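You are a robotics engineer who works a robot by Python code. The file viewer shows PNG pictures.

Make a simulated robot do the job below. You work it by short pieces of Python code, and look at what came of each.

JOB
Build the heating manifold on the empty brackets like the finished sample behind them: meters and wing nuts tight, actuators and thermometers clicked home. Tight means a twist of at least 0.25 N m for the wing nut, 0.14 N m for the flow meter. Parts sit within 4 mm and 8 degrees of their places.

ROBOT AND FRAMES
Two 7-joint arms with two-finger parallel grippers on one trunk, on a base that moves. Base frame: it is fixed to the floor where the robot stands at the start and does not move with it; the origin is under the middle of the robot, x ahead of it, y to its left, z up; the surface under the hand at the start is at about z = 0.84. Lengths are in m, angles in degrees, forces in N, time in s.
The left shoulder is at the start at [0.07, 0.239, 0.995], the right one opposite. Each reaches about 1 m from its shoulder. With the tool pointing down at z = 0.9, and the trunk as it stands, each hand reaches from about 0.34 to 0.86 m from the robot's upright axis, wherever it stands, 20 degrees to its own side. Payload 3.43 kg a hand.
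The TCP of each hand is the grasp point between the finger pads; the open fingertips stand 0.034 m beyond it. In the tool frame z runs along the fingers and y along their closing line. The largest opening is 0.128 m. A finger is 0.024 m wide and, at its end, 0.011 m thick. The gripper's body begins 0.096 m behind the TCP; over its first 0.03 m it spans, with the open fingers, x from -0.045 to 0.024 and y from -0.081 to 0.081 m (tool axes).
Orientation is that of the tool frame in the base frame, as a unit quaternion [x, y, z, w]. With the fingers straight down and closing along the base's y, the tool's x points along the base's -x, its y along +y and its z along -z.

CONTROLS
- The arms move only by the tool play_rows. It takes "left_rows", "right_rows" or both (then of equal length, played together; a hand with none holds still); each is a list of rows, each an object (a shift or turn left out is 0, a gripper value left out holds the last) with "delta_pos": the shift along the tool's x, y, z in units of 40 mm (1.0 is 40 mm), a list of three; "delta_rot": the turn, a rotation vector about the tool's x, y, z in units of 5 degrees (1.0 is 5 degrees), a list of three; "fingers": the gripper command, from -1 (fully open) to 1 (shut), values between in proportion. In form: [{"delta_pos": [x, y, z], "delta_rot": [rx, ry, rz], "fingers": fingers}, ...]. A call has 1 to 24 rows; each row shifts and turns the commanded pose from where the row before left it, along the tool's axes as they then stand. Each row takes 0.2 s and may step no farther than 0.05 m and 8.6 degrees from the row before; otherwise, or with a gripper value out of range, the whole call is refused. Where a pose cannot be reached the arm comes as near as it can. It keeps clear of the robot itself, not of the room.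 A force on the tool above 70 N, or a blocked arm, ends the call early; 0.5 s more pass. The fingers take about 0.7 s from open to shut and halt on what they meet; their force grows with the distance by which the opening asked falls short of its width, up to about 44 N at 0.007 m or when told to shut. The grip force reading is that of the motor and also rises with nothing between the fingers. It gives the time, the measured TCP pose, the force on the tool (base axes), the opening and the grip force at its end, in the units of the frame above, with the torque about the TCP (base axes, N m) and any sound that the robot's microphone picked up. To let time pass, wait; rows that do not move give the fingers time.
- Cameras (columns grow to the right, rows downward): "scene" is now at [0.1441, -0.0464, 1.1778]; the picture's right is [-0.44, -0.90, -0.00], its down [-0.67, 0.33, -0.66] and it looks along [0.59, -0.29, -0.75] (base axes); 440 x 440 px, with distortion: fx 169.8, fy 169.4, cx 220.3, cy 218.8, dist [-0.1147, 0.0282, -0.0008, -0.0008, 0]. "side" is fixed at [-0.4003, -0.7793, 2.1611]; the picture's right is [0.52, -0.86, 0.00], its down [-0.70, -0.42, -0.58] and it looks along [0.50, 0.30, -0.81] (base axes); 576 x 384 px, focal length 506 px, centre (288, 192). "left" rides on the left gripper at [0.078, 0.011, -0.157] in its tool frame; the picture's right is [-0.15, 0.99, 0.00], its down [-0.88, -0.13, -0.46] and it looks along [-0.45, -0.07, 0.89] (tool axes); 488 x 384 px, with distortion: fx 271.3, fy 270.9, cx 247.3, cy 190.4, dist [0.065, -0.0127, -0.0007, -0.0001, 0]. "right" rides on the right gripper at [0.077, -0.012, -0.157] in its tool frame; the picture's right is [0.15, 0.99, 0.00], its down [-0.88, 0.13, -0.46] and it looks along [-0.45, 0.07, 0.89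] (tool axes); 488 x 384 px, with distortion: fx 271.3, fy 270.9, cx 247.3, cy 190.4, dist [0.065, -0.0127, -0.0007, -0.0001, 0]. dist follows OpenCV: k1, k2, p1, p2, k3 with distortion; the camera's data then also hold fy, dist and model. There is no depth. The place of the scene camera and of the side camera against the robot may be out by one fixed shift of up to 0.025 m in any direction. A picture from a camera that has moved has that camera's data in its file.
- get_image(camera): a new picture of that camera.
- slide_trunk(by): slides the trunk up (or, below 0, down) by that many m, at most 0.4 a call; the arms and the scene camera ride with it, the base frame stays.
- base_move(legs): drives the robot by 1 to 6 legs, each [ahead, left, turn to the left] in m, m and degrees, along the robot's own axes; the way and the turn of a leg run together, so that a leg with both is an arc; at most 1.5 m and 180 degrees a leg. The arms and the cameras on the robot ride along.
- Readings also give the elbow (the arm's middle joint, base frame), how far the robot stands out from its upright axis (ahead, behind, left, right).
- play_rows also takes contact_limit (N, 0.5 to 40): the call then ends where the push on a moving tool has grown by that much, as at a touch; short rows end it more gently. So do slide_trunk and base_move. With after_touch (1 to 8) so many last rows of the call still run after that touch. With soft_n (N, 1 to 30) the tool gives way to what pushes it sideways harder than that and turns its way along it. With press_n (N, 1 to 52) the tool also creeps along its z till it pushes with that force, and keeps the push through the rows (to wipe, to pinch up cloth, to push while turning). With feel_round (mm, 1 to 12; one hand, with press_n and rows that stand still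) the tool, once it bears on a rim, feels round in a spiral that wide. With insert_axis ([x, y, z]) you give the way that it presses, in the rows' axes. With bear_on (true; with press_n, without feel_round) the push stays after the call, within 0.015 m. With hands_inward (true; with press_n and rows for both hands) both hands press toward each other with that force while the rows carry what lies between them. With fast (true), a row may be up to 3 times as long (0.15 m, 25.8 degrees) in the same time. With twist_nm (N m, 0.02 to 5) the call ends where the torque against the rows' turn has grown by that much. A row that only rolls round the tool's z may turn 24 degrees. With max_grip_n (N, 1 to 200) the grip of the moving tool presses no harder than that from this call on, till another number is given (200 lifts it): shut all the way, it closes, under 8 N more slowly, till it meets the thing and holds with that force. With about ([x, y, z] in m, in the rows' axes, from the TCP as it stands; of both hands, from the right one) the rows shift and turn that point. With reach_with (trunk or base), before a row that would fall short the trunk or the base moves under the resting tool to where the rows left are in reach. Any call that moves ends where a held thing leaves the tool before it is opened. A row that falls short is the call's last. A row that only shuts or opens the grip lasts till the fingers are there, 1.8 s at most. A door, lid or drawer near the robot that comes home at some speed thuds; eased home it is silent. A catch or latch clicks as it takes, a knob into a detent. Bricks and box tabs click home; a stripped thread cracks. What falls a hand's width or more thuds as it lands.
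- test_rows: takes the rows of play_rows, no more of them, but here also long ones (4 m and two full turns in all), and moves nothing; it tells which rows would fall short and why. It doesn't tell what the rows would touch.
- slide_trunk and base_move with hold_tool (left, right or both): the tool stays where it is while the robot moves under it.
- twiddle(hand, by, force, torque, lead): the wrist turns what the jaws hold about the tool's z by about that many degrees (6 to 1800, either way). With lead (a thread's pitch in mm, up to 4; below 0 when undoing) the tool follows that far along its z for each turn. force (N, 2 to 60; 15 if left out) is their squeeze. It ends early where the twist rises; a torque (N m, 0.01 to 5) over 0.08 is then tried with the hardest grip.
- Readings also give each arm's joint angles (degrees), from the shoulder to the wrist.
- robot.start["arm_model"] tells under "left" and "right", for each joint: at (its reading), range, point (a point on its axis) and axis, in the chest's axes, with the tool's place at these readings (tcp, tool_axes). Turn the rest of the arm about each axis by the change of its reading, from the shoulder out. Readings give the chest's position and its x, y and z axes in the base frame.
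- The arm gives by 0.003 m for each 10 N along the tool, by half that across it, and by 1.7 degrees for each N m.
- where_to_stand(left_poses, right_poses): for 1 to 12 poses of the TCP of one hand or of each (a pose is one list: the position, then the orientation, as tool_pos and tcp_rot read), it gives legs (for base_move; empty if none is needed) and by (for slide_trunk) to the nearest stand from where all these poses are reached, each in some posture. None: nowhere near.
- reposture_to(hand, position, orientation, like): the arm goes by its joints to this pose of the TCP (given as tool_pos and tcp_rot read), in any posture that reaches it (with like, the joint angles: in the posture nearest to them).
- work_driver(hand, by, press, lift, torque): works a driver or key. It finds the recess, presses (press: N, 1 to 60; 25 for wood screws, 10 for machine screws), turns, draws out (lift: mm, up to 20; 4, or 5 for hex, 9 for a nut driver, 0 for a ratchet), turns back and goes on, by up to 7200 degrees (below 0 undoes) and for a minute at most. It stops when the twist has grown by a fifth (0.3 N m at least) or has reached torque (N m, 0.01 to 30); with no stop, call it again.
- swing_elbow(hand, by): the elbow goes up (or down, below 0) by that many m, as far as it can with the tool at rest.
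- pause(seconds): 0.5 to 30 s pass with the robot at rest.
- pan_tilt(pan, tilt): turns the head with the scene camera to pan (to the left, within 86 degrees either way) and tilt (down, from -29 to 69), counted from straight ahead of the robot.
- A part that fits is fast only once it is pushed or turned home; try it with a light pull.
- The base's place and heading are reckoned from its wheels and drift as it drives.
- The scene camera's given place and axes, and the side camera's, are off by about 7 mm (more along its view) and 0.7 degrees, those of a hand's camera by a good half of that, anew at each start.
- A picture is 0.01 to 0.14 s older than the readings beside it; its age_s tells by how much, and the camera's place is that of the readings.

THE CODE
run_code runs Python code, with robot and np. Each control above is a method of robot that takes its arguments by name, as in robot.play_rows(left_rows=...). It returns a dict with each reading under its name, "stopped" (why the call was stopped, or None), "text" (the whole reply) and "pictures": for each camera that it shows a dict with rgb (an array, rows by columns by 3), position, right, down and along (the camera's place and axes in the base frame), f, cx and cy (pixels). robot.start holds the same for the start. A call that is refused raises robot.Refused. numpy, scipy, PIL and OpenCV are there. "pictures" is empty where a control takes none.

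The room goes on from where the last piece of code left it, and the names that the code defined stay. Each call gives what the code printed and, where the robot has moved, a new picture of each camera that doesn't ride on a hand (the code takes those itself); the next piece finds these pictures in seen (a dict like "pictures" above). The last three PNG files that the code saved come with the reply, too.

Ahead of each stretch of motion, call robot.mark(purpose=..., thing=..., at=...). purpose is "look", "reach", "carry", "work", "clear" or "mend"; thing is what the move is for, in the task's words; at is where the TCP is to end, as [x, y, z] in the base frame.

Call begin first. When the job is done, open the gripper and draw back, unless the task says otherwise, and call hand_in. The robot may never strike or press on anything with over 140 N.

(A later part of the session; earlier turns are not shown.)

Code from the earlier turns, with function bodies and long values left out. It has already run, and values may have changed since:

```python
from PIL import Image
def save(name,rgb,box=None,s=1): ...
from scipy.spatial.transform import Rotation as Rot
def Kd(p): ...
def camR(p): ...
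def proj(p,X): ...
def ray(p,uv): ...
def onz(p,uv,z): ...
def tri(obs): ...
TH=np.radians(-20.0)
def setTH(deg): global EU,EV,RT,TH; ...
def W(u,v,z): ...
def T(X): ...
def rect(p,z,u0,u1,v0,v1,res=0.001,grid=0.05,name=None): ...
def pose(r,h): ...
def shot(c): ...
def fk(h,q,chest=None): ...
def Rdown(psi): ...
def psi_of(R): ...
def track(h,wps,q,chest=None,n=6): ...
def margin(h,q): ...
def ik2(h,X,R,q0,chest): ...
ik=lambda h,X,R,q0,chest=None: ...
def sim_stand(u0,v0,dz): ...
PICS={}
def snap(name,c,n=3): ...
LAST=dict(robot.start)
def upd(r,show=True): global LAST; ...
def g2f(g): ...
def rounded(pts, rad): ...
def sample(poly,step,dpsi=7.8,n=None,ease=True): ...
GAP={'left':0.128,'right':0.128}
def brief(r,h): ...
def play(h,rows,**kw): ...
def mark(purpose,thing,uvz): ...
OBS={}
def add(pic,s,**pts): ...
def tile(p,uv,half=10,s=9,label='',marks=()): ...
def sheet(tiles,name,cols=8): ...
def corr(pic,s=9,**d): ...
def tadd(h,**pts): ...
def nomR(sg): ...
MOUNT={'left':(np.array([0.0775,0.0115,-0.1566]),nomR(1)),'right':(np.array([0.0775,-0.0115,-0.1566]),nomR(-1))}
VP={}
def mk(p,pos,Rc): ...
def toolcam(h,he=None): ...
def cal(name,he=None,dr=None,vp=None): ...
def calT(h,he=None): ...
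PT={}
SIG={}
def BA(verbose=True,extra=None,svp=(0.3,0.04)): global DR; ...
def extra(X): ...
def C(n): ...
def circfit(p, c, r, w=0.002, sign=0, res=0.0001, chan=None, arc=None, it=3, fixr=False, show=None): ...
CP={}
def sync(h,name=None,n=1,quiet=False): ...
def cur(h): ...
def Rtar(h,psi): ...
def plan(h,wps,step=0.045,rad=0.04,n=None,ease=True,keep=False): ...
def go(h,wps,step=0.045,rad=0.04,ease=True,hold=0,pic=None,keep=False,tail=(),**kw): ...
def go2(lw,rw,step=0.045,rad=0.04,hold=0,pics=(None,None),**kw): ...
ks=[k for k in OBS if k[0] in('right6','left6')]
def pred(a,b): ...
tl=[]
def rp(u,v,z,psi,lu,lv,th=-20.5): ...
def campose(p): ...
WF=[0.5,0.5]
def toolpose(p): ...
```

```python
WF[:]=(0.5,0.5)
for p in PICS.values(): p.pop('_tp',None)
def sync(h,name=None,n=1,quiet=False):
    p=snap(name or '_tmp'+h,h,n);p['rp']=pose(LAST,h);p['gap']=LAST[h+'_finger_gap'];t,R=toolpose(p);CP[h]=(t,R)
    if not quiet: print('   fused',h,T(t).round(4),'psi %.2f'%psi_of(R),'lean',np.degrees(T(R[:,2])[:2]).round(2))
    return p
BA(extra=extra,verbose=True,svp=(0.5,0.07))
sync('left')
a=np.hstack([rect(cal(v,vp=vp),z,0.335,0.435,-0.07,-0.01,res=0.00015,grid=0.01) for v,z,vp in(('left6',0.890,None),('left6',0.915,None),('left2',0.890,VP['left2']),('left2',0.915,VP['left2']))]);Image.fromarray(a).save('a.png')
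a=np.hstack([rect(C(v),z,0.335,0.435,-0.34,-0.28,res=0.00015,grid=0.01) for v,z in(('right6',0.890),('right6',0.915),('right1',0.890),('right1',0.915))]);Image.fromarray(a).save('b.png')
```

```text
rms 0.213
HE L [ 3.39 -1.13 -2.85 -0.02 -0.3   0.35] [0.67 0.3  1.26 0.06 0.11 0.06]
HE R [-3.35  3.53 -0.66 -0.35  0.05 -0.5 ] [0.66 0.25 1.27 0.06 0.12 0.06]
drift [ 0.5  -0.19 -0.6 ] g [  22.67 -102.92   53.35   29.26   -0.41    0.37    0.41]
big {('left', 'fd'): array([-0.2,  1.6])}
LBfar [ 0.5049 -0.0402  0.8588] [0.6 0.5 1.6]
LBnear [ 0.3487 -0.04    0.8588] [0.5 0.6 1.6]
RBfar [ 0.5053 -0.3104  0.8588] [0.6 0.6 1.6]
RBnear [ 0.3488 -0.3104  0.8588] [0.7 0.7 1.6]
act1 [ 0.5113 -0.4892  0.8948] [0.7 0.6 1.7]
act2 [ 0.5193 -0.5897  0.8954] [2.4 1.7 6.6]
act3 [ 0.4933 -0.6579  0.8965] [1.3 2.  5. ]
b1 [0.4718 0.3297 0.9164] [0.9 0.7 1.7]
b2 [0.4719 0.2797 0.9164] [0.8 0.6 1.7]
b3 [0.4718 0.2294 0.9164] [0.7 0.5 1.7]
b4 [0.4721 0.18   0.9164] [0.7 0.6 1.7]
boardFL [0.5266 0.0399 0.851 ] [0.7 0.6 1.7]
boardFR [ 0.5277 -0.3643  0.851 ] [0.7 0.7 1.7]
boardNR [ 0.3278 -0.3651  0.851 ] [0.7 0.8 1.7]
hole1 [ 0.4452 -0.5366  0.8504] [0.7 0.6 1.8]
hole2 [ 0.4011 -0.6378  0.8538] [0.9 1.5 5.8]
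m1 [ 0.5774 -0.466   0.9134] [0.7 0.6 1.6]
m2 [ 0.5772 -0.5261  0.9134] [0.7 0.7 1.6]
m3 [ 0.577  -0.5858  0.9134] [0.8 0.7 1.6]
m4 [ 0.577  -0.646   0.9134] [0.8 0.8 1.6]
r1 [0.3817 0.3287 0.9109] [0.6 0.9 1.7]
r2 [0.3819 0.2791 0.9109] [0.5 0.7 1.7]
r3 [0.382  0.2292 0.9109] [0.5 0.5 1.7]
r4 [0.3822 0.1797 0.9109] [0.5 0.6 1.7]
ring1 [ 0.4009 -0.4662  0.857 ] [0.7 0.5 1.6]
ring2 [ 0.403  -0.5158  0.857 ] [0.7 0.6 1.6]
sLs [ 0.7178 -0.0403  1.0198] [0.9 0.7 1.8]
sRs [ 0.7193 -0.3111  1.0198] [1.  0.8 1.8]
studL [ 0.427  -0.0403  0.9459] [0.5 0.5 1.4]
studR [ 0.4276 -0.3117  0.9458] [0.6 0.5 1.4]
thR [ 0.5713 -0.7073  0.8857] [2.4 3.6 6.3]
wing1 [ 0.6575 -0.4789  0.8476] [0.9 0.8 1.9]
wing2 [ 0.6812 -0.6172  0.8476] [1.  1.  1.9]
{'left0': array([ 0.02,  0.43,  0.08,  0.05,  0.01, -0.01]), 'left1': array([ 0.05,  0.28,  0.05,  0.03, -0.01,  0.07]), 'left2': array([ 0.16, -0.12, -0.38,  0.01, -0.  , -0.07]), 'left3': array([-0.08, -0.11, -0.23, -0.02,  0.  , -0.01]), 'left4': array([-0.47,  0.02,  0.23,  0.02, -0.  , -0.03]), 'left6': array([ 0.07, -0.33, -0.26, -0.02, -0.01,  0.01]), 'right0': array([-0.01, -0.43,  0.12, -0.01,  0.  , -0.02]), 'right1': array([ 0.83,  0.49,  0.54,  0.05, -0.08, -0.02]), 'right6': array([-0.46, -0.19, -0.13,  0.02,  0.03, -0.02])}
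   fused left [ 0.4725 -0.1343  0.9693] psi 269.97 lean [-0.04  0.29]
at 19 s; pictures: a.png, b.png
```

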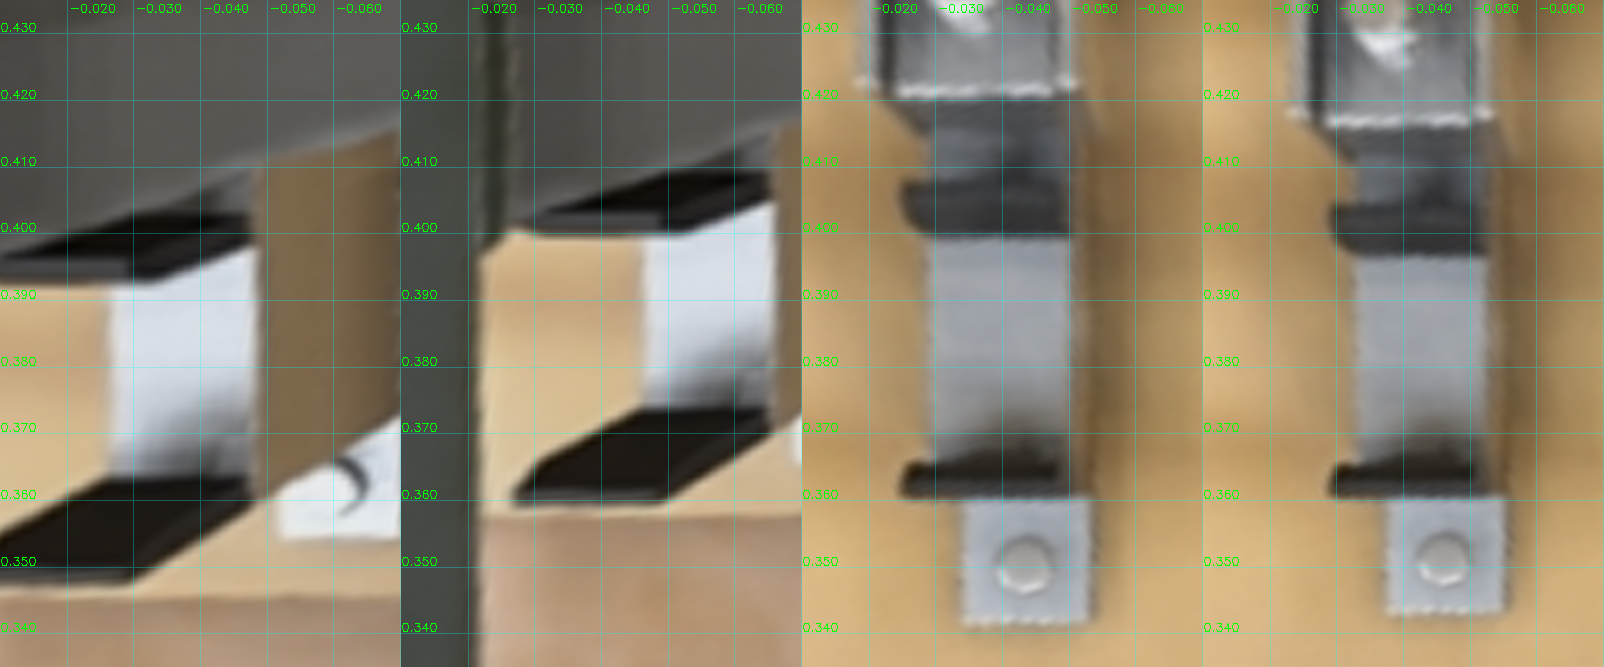

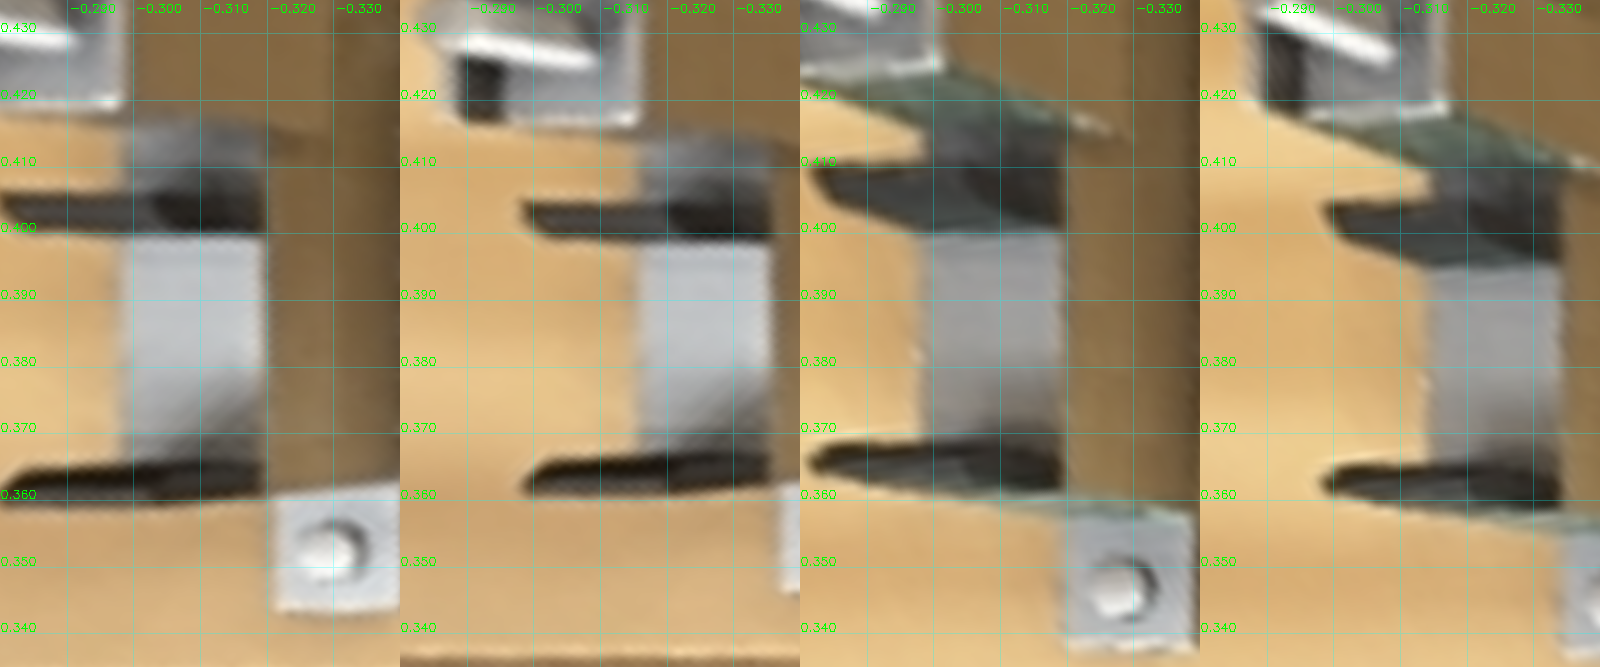

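```python
mark('carry','red flow bar',(0.472,-0.1332,0.928))
r=go('left',[(0.472,-0.1332,0.957,270),(0.472,-0.1332,0.922,270)],step=0.006,rad=0.005,contact_limit=8,pic='left7')
snap('right7','right',4);PICS['right7']['rp']=pose(LAST,'right')
save('a.png',PICS['left7']['rgb'],s=2);save('b.png',snap('side7','side')['rgb'],box=(220,130,350,270),s=7)
```

```text
left t=22.1 uvz [ 0.4716 -0.1325  0.926 ] psi 270.0 lean(u,v) 0.1 -0.1 gap 0.0315 grip 43.7 F(uvz) [ 2.6 -0.2 -9.1] Tq [ 0.17 -0.06  0.03] q [ 114   12 -113  111  -73   66    0]
   >> left joints allow a turn about the tool's z of: [170.0, -200.0]
   >> stopped in row 10 (left hand): the force on the tool changed by as much as was asked; the commanded pose now lies on the row's line, as far along as the tool got
   STOPPED stopped in row 10 (left hand): the force on the tool changed by as much as was asked; the commanded pose now lies on the row's line, as far along as the tool got
   fused left [ 0.4719 -0.1322  0.9266] psi 269.96 lean [ 0.04 -0.02]
at 22 s; pictures: scene, side, a.png, b.png
```

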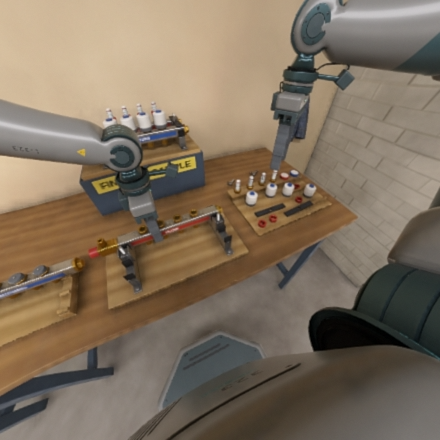

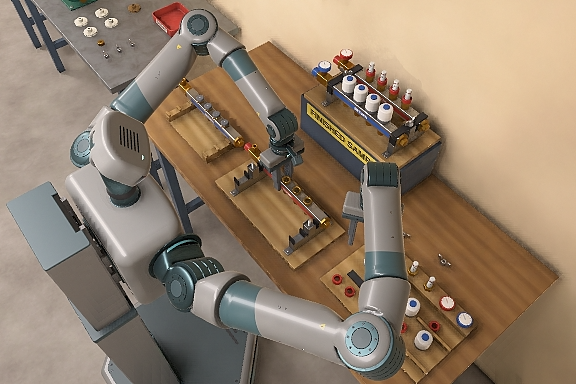

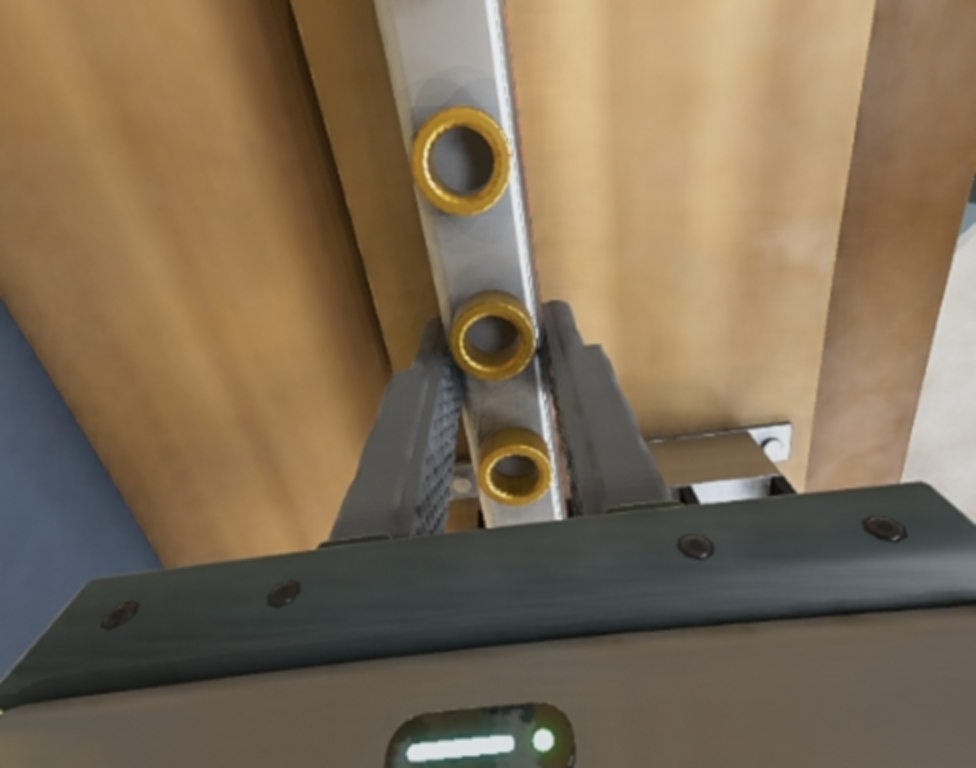

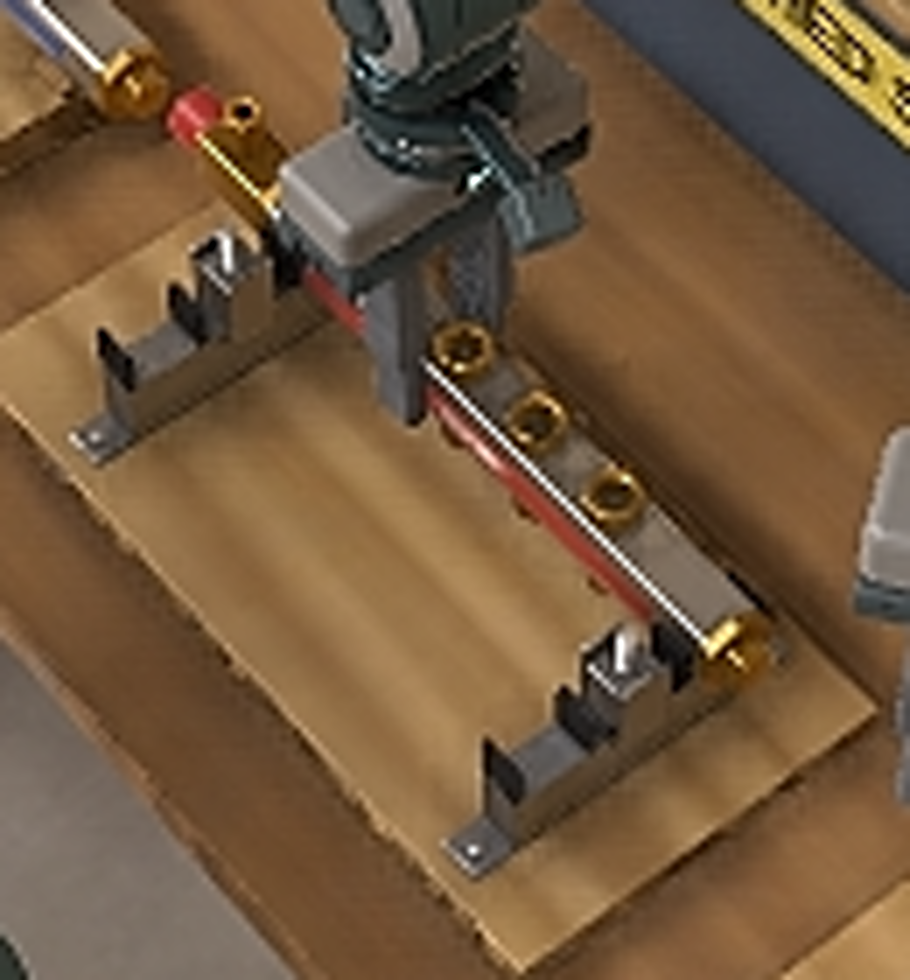

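```python
mark('clear','red flow bar',(0.472,-0.10,1.02))
r=play('left',[{'delta_pos':[0,0,0.03],'fingers':g2f(0.040)},{'fingers':g2f(0.062)}]);GAP['left']=0.062
r=go('left',[(0.472,-0.132,1.0,270),(0.472,-0.06,1.03,270)],pic='left8')
mark('reach','blue return bar',(0.472,0.297,0.902))
r=go('left',[(0.472,0.297,1.02,270),(0.472,0.297,0.902,270)],rad=0.05,pic='left9')
save('a.png',PICS['left8']['rgb'],s=2);save('b.png',PICS['left9']['rgb'],s=2)
a=rect(cal('left8'),0.9235,0.40,0.52,-0.19,0.07,res=0.0002,grid=0.01,name='c.png')
```

```text
left t=22.8 uvz [ 0.4712 -0.1331  0.9266] psi 270.0 lean(u,v) -0.1 -0.1 gap 0.0618 grip 0.1 F(uvz) [ 1.2 -0.2  0. ] Tq [-0.01 -0.   -0.01] q [ 114   13 -113  111  -73   66    0]
   >> left joints allow a turn about the tool's z of: [170.0, -200.0]
left t=24.4 uvz [ 0.4706 -0.0599  1.029 ] psi 270.0 lean(u,v) 0.0 -0.2 gap 0.0618 grip 0.0 F(uvz) [ 0.  -0.3 -0.4] Tq [-0.03  0.01  0.  ] q [ 122   24 -108  114  -64   76   -8]
   >> left joints allow a turn about the tool's z of: [170.0, -210.0]
   fused left [ 0.4712 -0.0596  1.0292] psi 270.02 lean [-0.03 -0.15]
left t=27.8 uvz [0.4751 0.2957 0.9022] psi 270.0 lean(u,v) 0.2 -0.1 gap 0.0618 grip 0.0 F(uvz) [-0.1 -0.9 -0.8] Tq [ 0.01 -0.02 -0.01] q [ 116   69 -121  117  -85   80  -45]
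   >> left joints allow a turn about the tool's z of: [120.0, -220.0]
   fused left [0.4758 0.2969 0.903 ] psi 270.02 lean [ 0.18 -0.13]
at 28 s; pictures: scene, side, a.png, b.png, c.png
```

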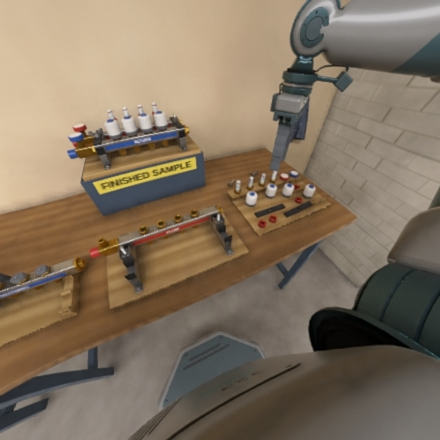

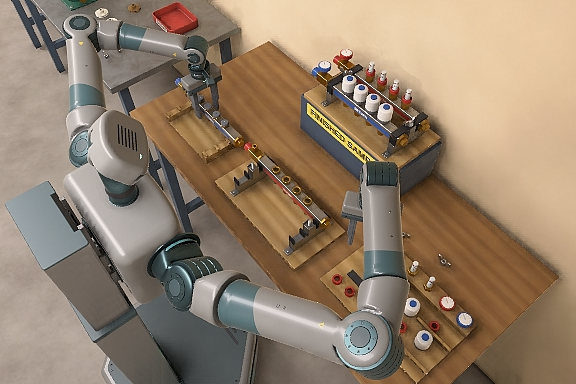

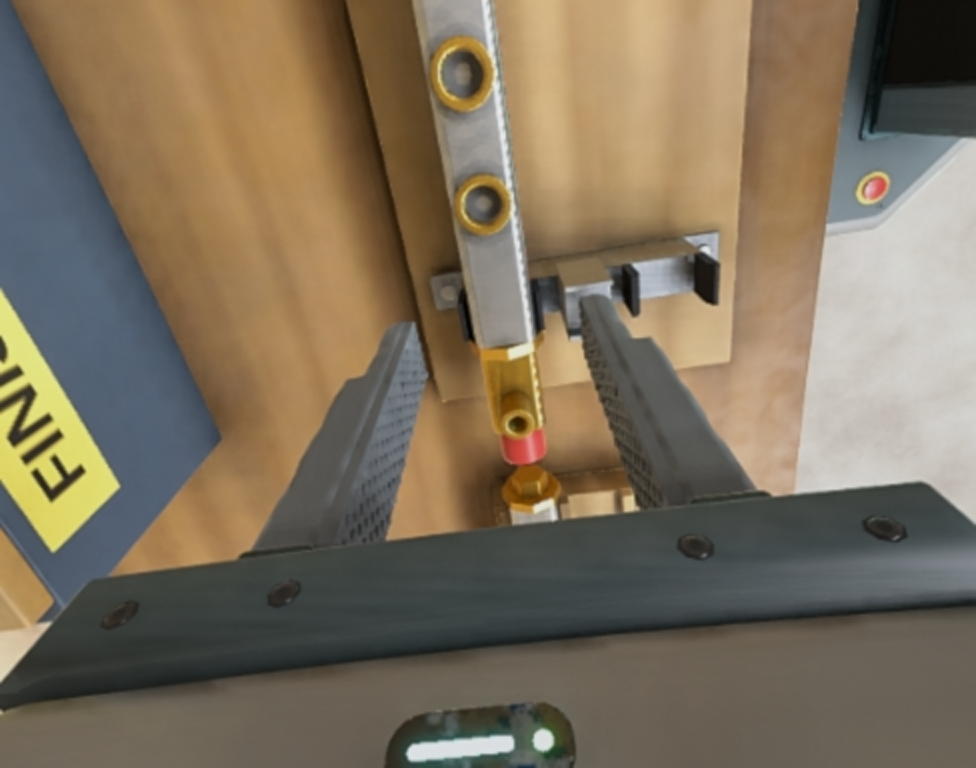

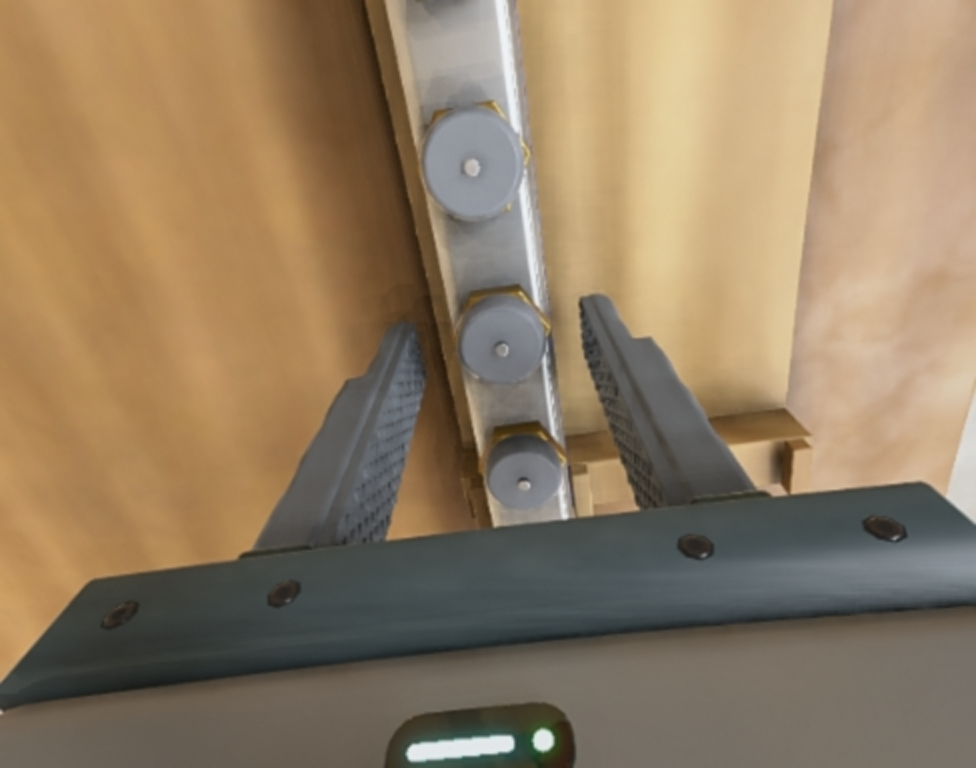

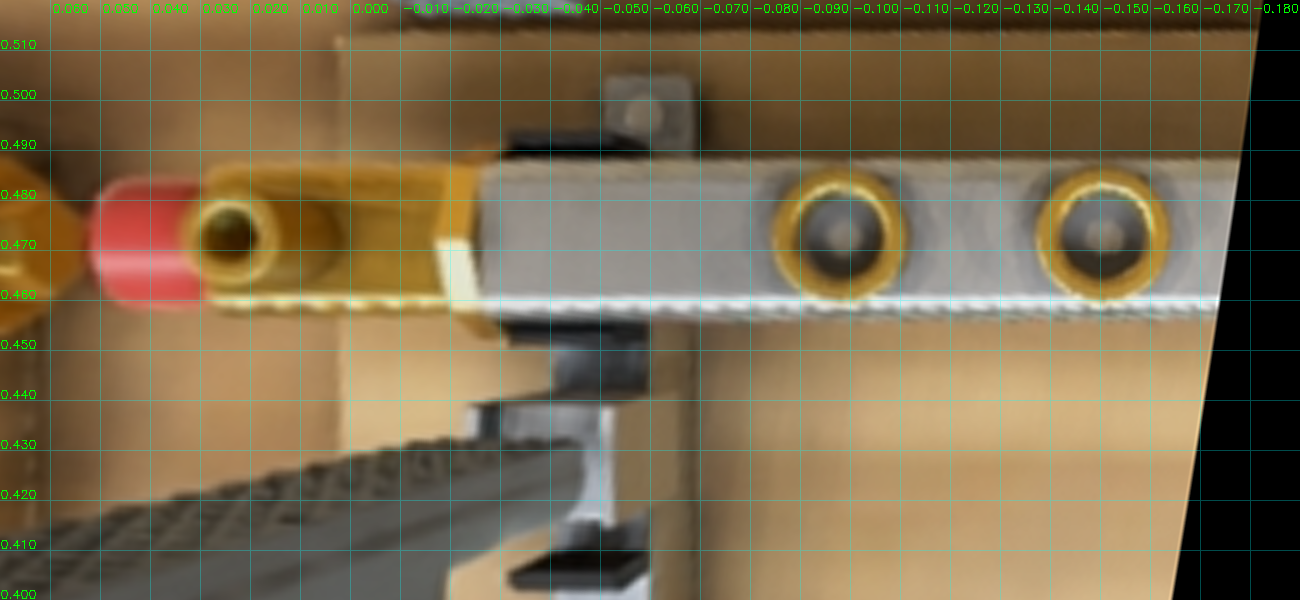

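```python
tl=[]
for k,v in(('b1',0.3297),('b2',0.2797),('b3',0.2297)):
    c,rr,uv,e=circfit(cal('left9'),(0.472,v,0.9164),0.002,w=0.0014,chan=(-1,0,0),show=tl);print(k,c,rr);OBS[('left9',k)]=uv
    if k=='b2': cb=c.copy()
for k,v in(('R1',-0.100),('R2',-0.150)):
    c,rr,uv,e=circfit(cal('left8'),(0.4724,v,0.9355),0.0084,chan=(1,0,1),show=tl);print(k,c,rr);OBS[('left8',k)]=uv
sheet(tl,'a.png',5)
assert abs(cb[0]-0.472)<0.002
r=go('left',[(cb[0],cb[1]+0.0174,0.902,270,0.045)],tail=[{'fingers':1.0}],pic='left10')
```

```text
b1 [0.4731 0.331  0.9164] 0.001943218896746184
b2 [0.4731 0.2807 0.9164] 0.001926539586811428
b3 [0.4733 0.2304 0.9164] 0.0019043143144471446
R1 [ 0.4724 -0.0998  0.9355] 0.008391848980180219
R2 [ 0.4727 -0.1502  0.9355] 0.00841751618522616
left t=28.9 uvz [0.4735 0.2955 0.9031] psi 270.0 lean(u,v) 0.1 -0.1 gap 0.0318 grip 44.4 F(uvz) [ 3.7 -1.6  4.2] Tq [0.04 0.11 0.07] q [ 116   69 -120  117  -85   80  -45]
   >> left joints allow a turn about the tool's z of: [120.0, -220.0]
   fused left [0.4735 0.2957 0.903 ] psi 270.08 lean [ 0.01 -0.06]
at 29 s; pictures: scene, side, a.png
```

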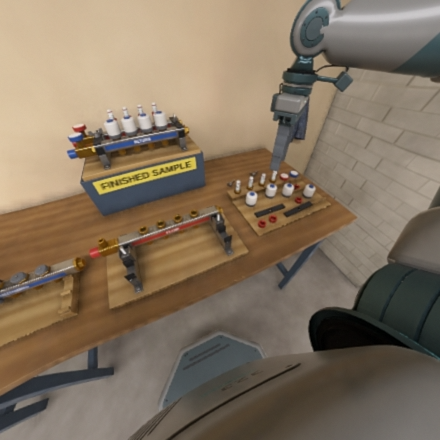

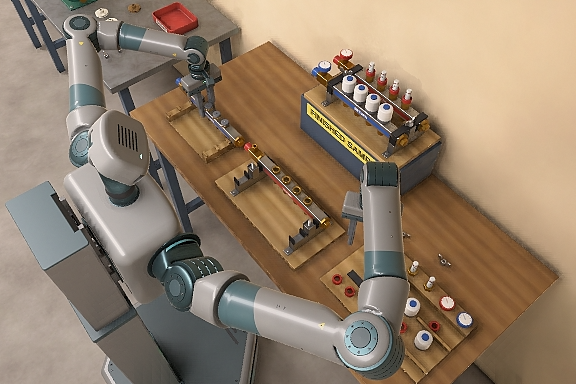

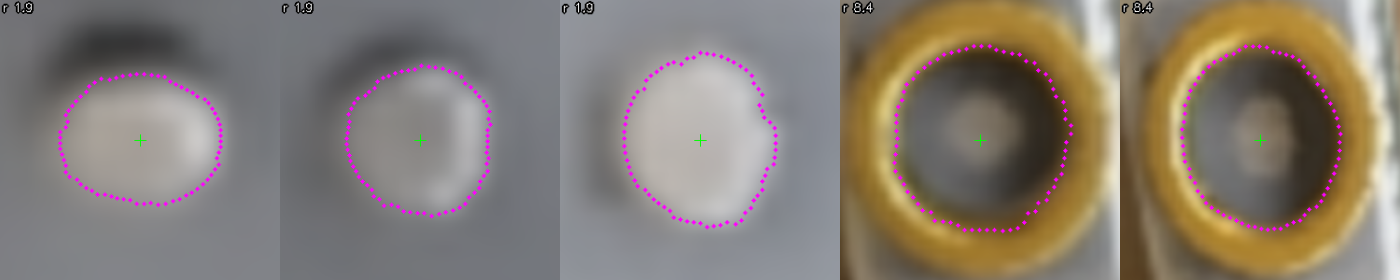

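```python
t=cur('left');offs=[]
for k,v in(('b1',0.3297),('b2',0.2797),('b3',0.2297)):
    c,rr,uv,e=circfit(cal('left10'),(0.473,v,0.9166),0.002,w=0.0014,chan=(-1,0,0));print(k,c,rr,c-t[:3]);offs.append(c-t[:3])
dvb=np.mean(offs,0)[1]-0.025;print('bar centre rel',dvb)
tv=-0.1756-dvb
mark('carry','blue return bar',(0.382,tv,0.928))
r=go('left',[(None,None,1.03,270),(0.382,tv,1.03,270),(0.382,tv,0.968,270)],rad=0.04,hold=1,pic='left11')
sync('right','right11',4)
t=cur('left')
for k,o in zip(('b1','b2','b3'),offs):
    c,rr,uv,e=circfit(cal('left11'),t[:3]+o,0.002,w=0.0014,chan=(-1,0,0));print(k,c,rr,c-t[:3])
save('a.png',PICS['left11']['rgb'],s=2)
a=rect(cal('right11'),0.918,0.335,0.435,-0.35,-0.27,res=0.00012,grid=0.01,name='b.png')
a=rect(cal('left11'),0.9235,0.34,0.52,-0.22,0.0,res=0.0002,grid=0.01,name='c.png')
```

```text
b1 [0.4734 0.3305 0.9166] 0.0019902657945683783 [-0.      0.0349  0.0136]
b2 [0.4734 0.2802 0.9166] 0.0019474312443096304 [-0.0001 -0.0155  0.0136]
b3 [0.4734 0.2299 0.9166] 0.0018960197399030378 [-0.     -0.0658  0.0136]
bar centre rel -0.040469737567377935
left t=33.2 uvz [ 0.3807 -0.1329  0.9643] psi 269.7 lean(u,v) -0.2 0.3 gap 0.0318 grip 44.2 F(uvz) [-0.7 -0.1 -9.2] Tq [ 0.14  0.01 -0.04] q [ 121   12 -109  124  -70   65   12]
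   >> left joints allow a turn about the tool's z of: [190.0, -220.0]
   fused left [ 0.3812 -0.1326  0.9648] psi 269.72 lean [-0.1   0.39]
   fused right [ 0.4399 -0.5006  1.0917] psi 214.97 lean [-0.23  0.04]
b1 [ 0.3814 -0.0977  0.9784] 0.0019697355192955135 [0.0002 0.035  0.0136]
b2 [ 0.381  -0.1482  0.9784] 0.001902043546516215 [-0.0002 -0.0156  0.0136]
b3 [ 0.3807 -0.1986  0.9784] 0.0018842057957633492 [-0.0005 -0.0659  0.0136]
at 33 s; pictures: scene, side, a.png, b.png, c.png
```

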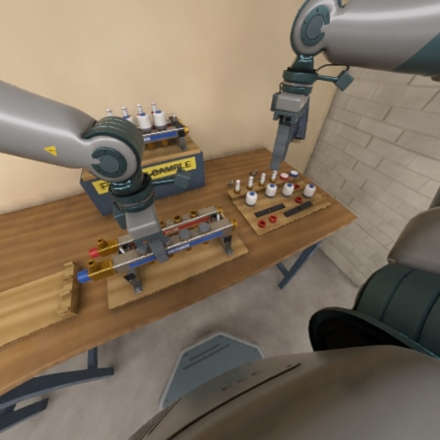

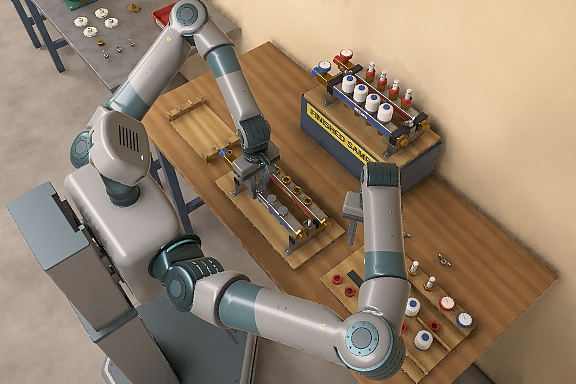

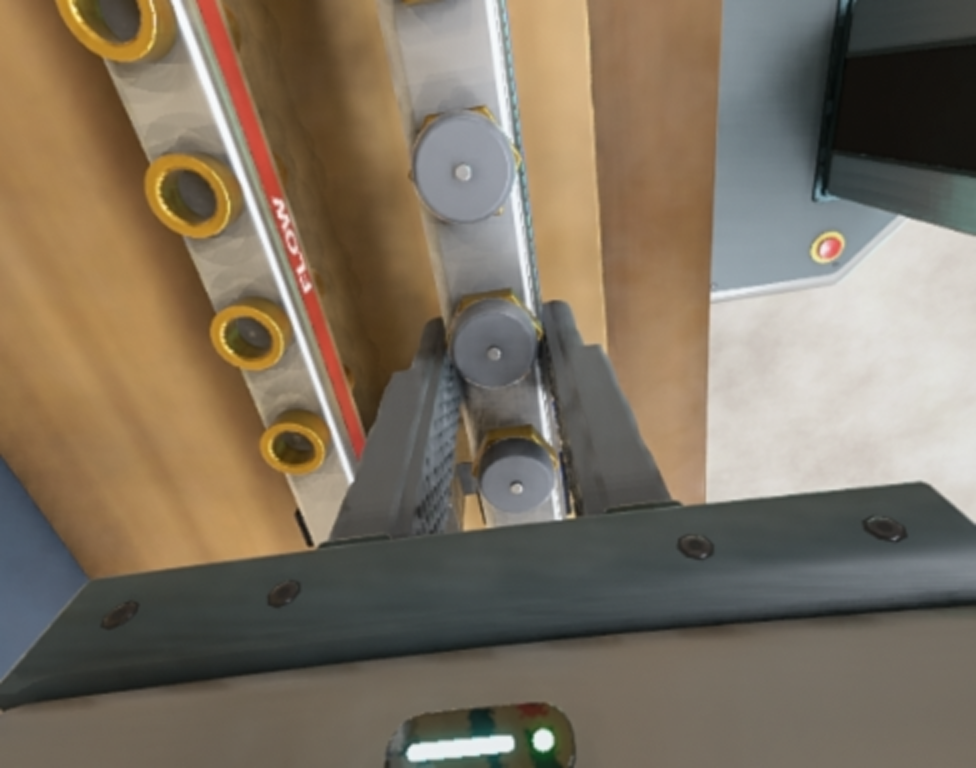

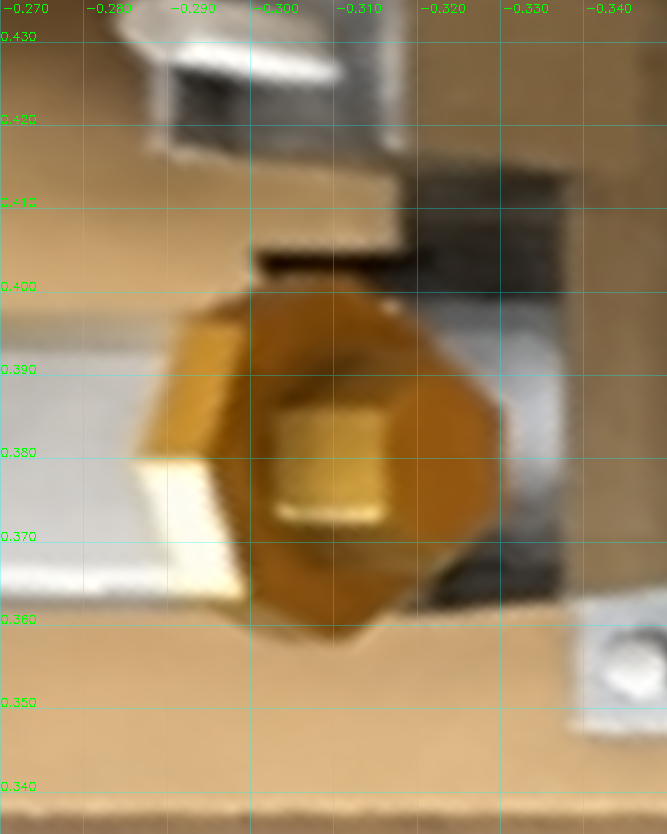

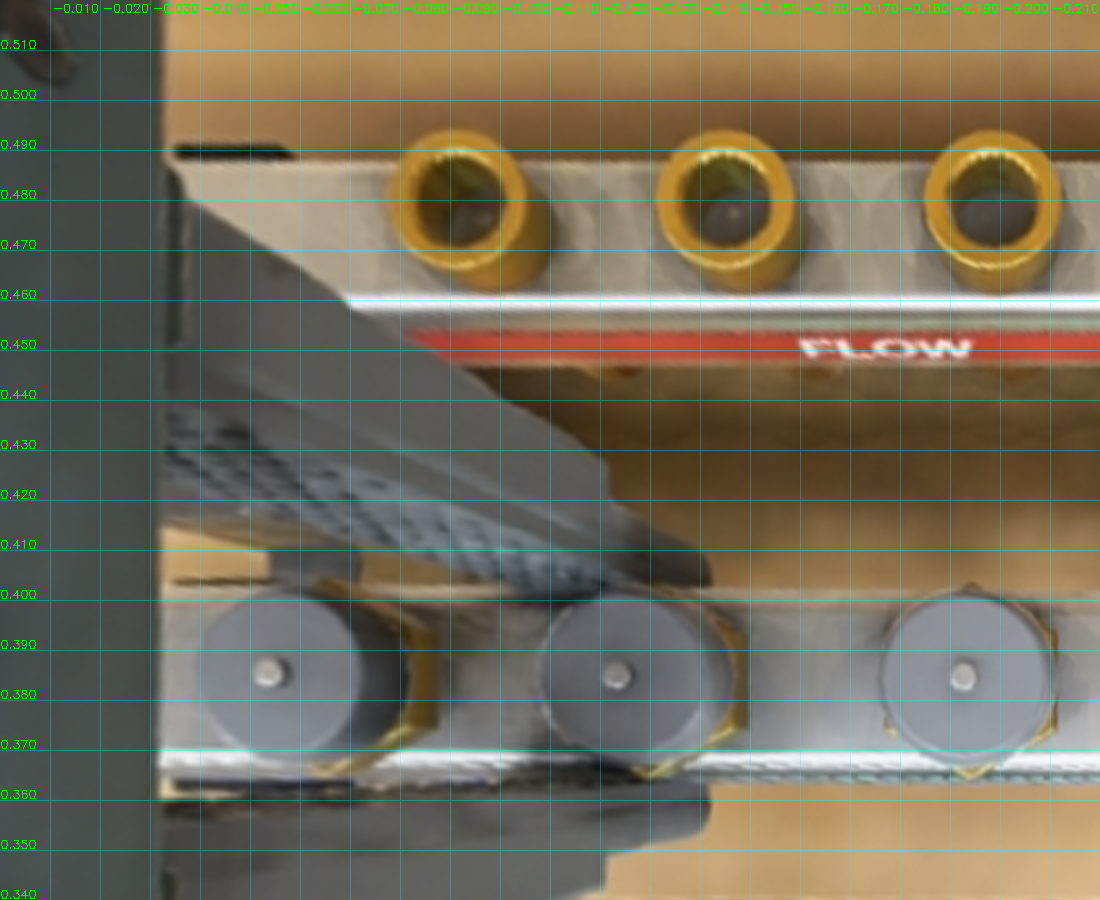

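```python
for k,v in(('R1',-0.100),('R2',-0.150),('R3',-0.2),('R4',-0.25)):
    c,rr,uv,e=circfit(cal('left11'),(0.4724,v,0.9355),0.0084,chan=(1,0,1));print(k,c,rr)
    if k!='R4': OBS[('left11',k)]=uv
r=go('left',[(0.3825,-0.1349,0.956,270.1),(0.3825,-0.1349,0.922,270.1)],step=0.006,rad=0.004,contact_limit=8,pic='left12')
sync('right','right12',4)
save('a.png',PICS['right12']['rgb'],box=(280,130,488,300),s=5)
```

```text
R1 [ 0.4731 -0.0992  0.9355] 0.008475683112566376
R2 [ 0.4731 -0.1493  0.9355] 0.00854130641771716
R3 [ 0.4731 -0.1996  0.9355] 0.008453042387540402
R4 [ 0.4731 -0.2498  0.9355] 0.008444888160701627
left t=35.7 uvz [ 0.3815 -0.1362  0.9288] psi 270.0 lean(u,v) 0.0 -0.2 gap 0.0318 grip 43.9 F(uvz) [  2.5  -1.  -10.2] Tq [ 0.22 -0.02  0.02] q [ 118   10 -112  125  -75   61   15]
   >> left joints allow a turn about the tool's z of: [190.0, -200.0]
   >> stopped in row 9 (left hand): the force on the tool changed by as much as was asked; the commanded pose now lies on the row's line, as far along as the tool got
   STOPPED stopped in row 9 (left hand): the force on the tool changed by as much as was asked; the commanded pose now lies on the row's line, as far along as the tool got
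   fused left [ 0.3824 -0.1358  0.9294] psi 270.07 lean [ 0.   -0.16]
   fused right [ 0.4401 -0.5007  1.0913] psi 214.96 lean [-0.24  0.05]
at 36 s; pictures: scene, side, a.png
```

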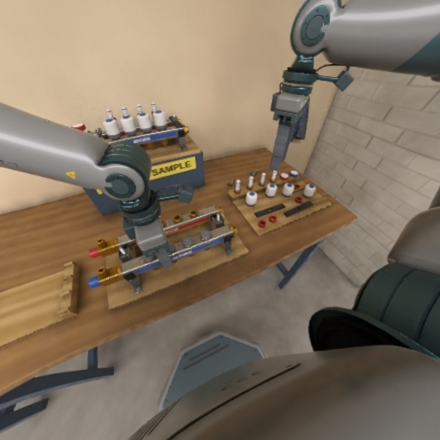

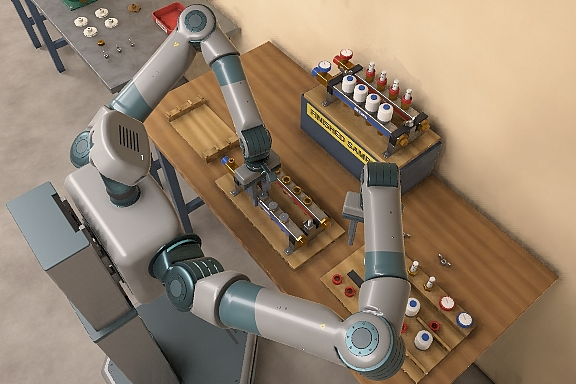

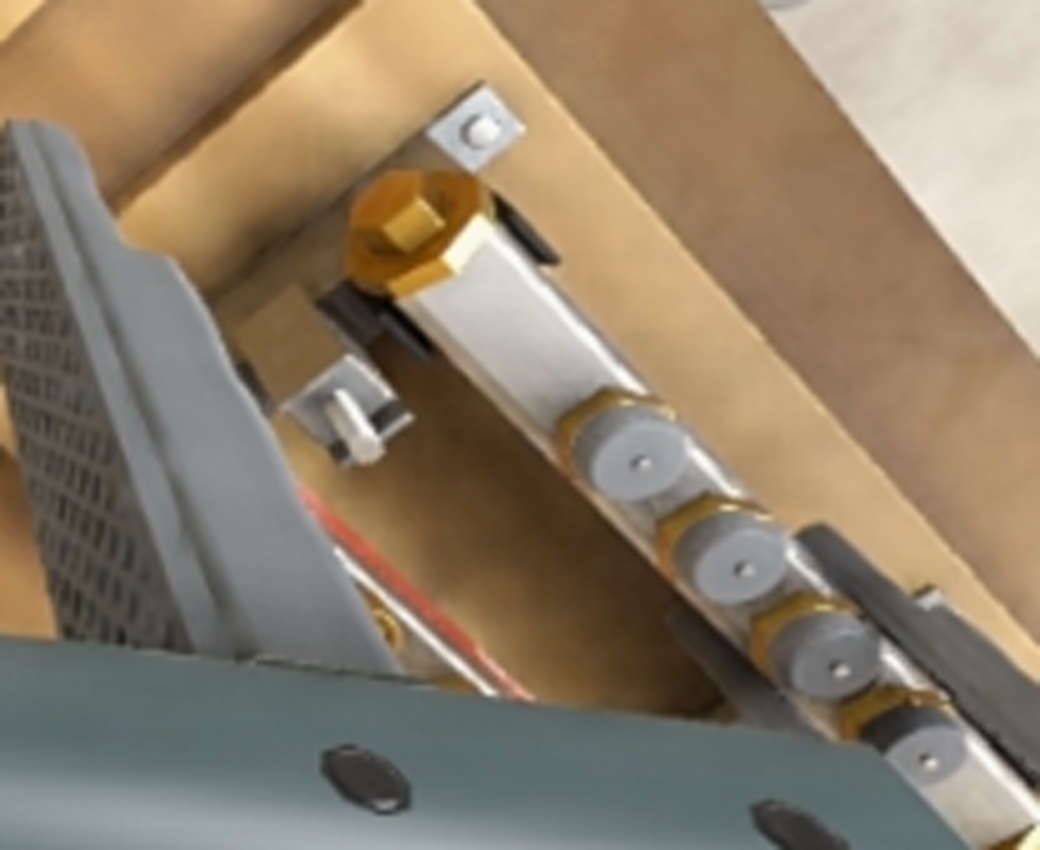

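```python
r=play('left',[{'delta_pos':[0,0,0.003/0.04]},{},{}]);sync('left','left13',4)
```

```text
left t=36.4 uvz [ 0.3815 -0.1362  0.9288] psi 270.0 lean(u,v) 0.0 -0.2 gap 0.0318 grip 43.9 F(uvz) [ 4.1 -0.5 -2.4] Tq [0.23 0.07 0.02] q [ 118   10 -112  125  -75   61   15]
   >> left_mean force: [4.1, -2.4, -4.17]
   >> right_mean force: [-0.04, 0.24, 0.05]
   >> left joints allow a turn about the tool's z of: [190.0, -200.0]
   fused left [ 0.3824 -0.1358  0.9294] psi 270.07 lean [ 0.02 -0.16]
at 36 s; pictures: scene, side
```

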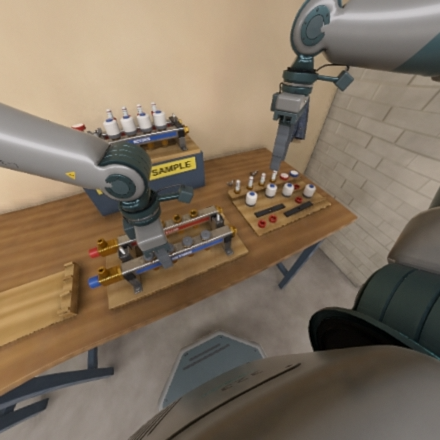

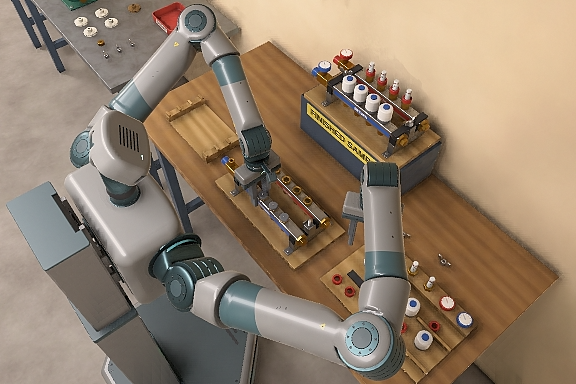

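```python
mark('clear','blue return bar',(0.39,0.25,1.05))
r=play('left',[{'fingers':g2f(0.042)},{'fingers':g2f(0.06)}]);GAP['left']=0.06
a=rect(C('right1'),0.850,0.35,0.71,-0.82,-0.42,res=0.0003,grid=0.02,name='a.png')
a=rect(C('right6'),0.850,0.35,0.71,-0.82,-0.42,res=0.0003,grid=0.02,name='b.png')
```

```text
left t=38.2 uvz [ 0.3813 -0.1364  0.9292] psi 270.1 lean(u,v) 0.0 0.0 gap 0.0596 grip 0.0 F(uvz) [-0.5  0.  -0.2] Tq [-0.03 -0.    0.  ] q [ 118   10 -112  124  -75   62   15]
   >> left_mean force: [0.61, -0.27, -1.81]
   >> right_mean force: [0.17, -0.13, 0.1]
   >> left joints allow a turn about the tool's z of: [190.0, -200.0]
at 38 s; pictures: scene, side, a.png, b.png
```

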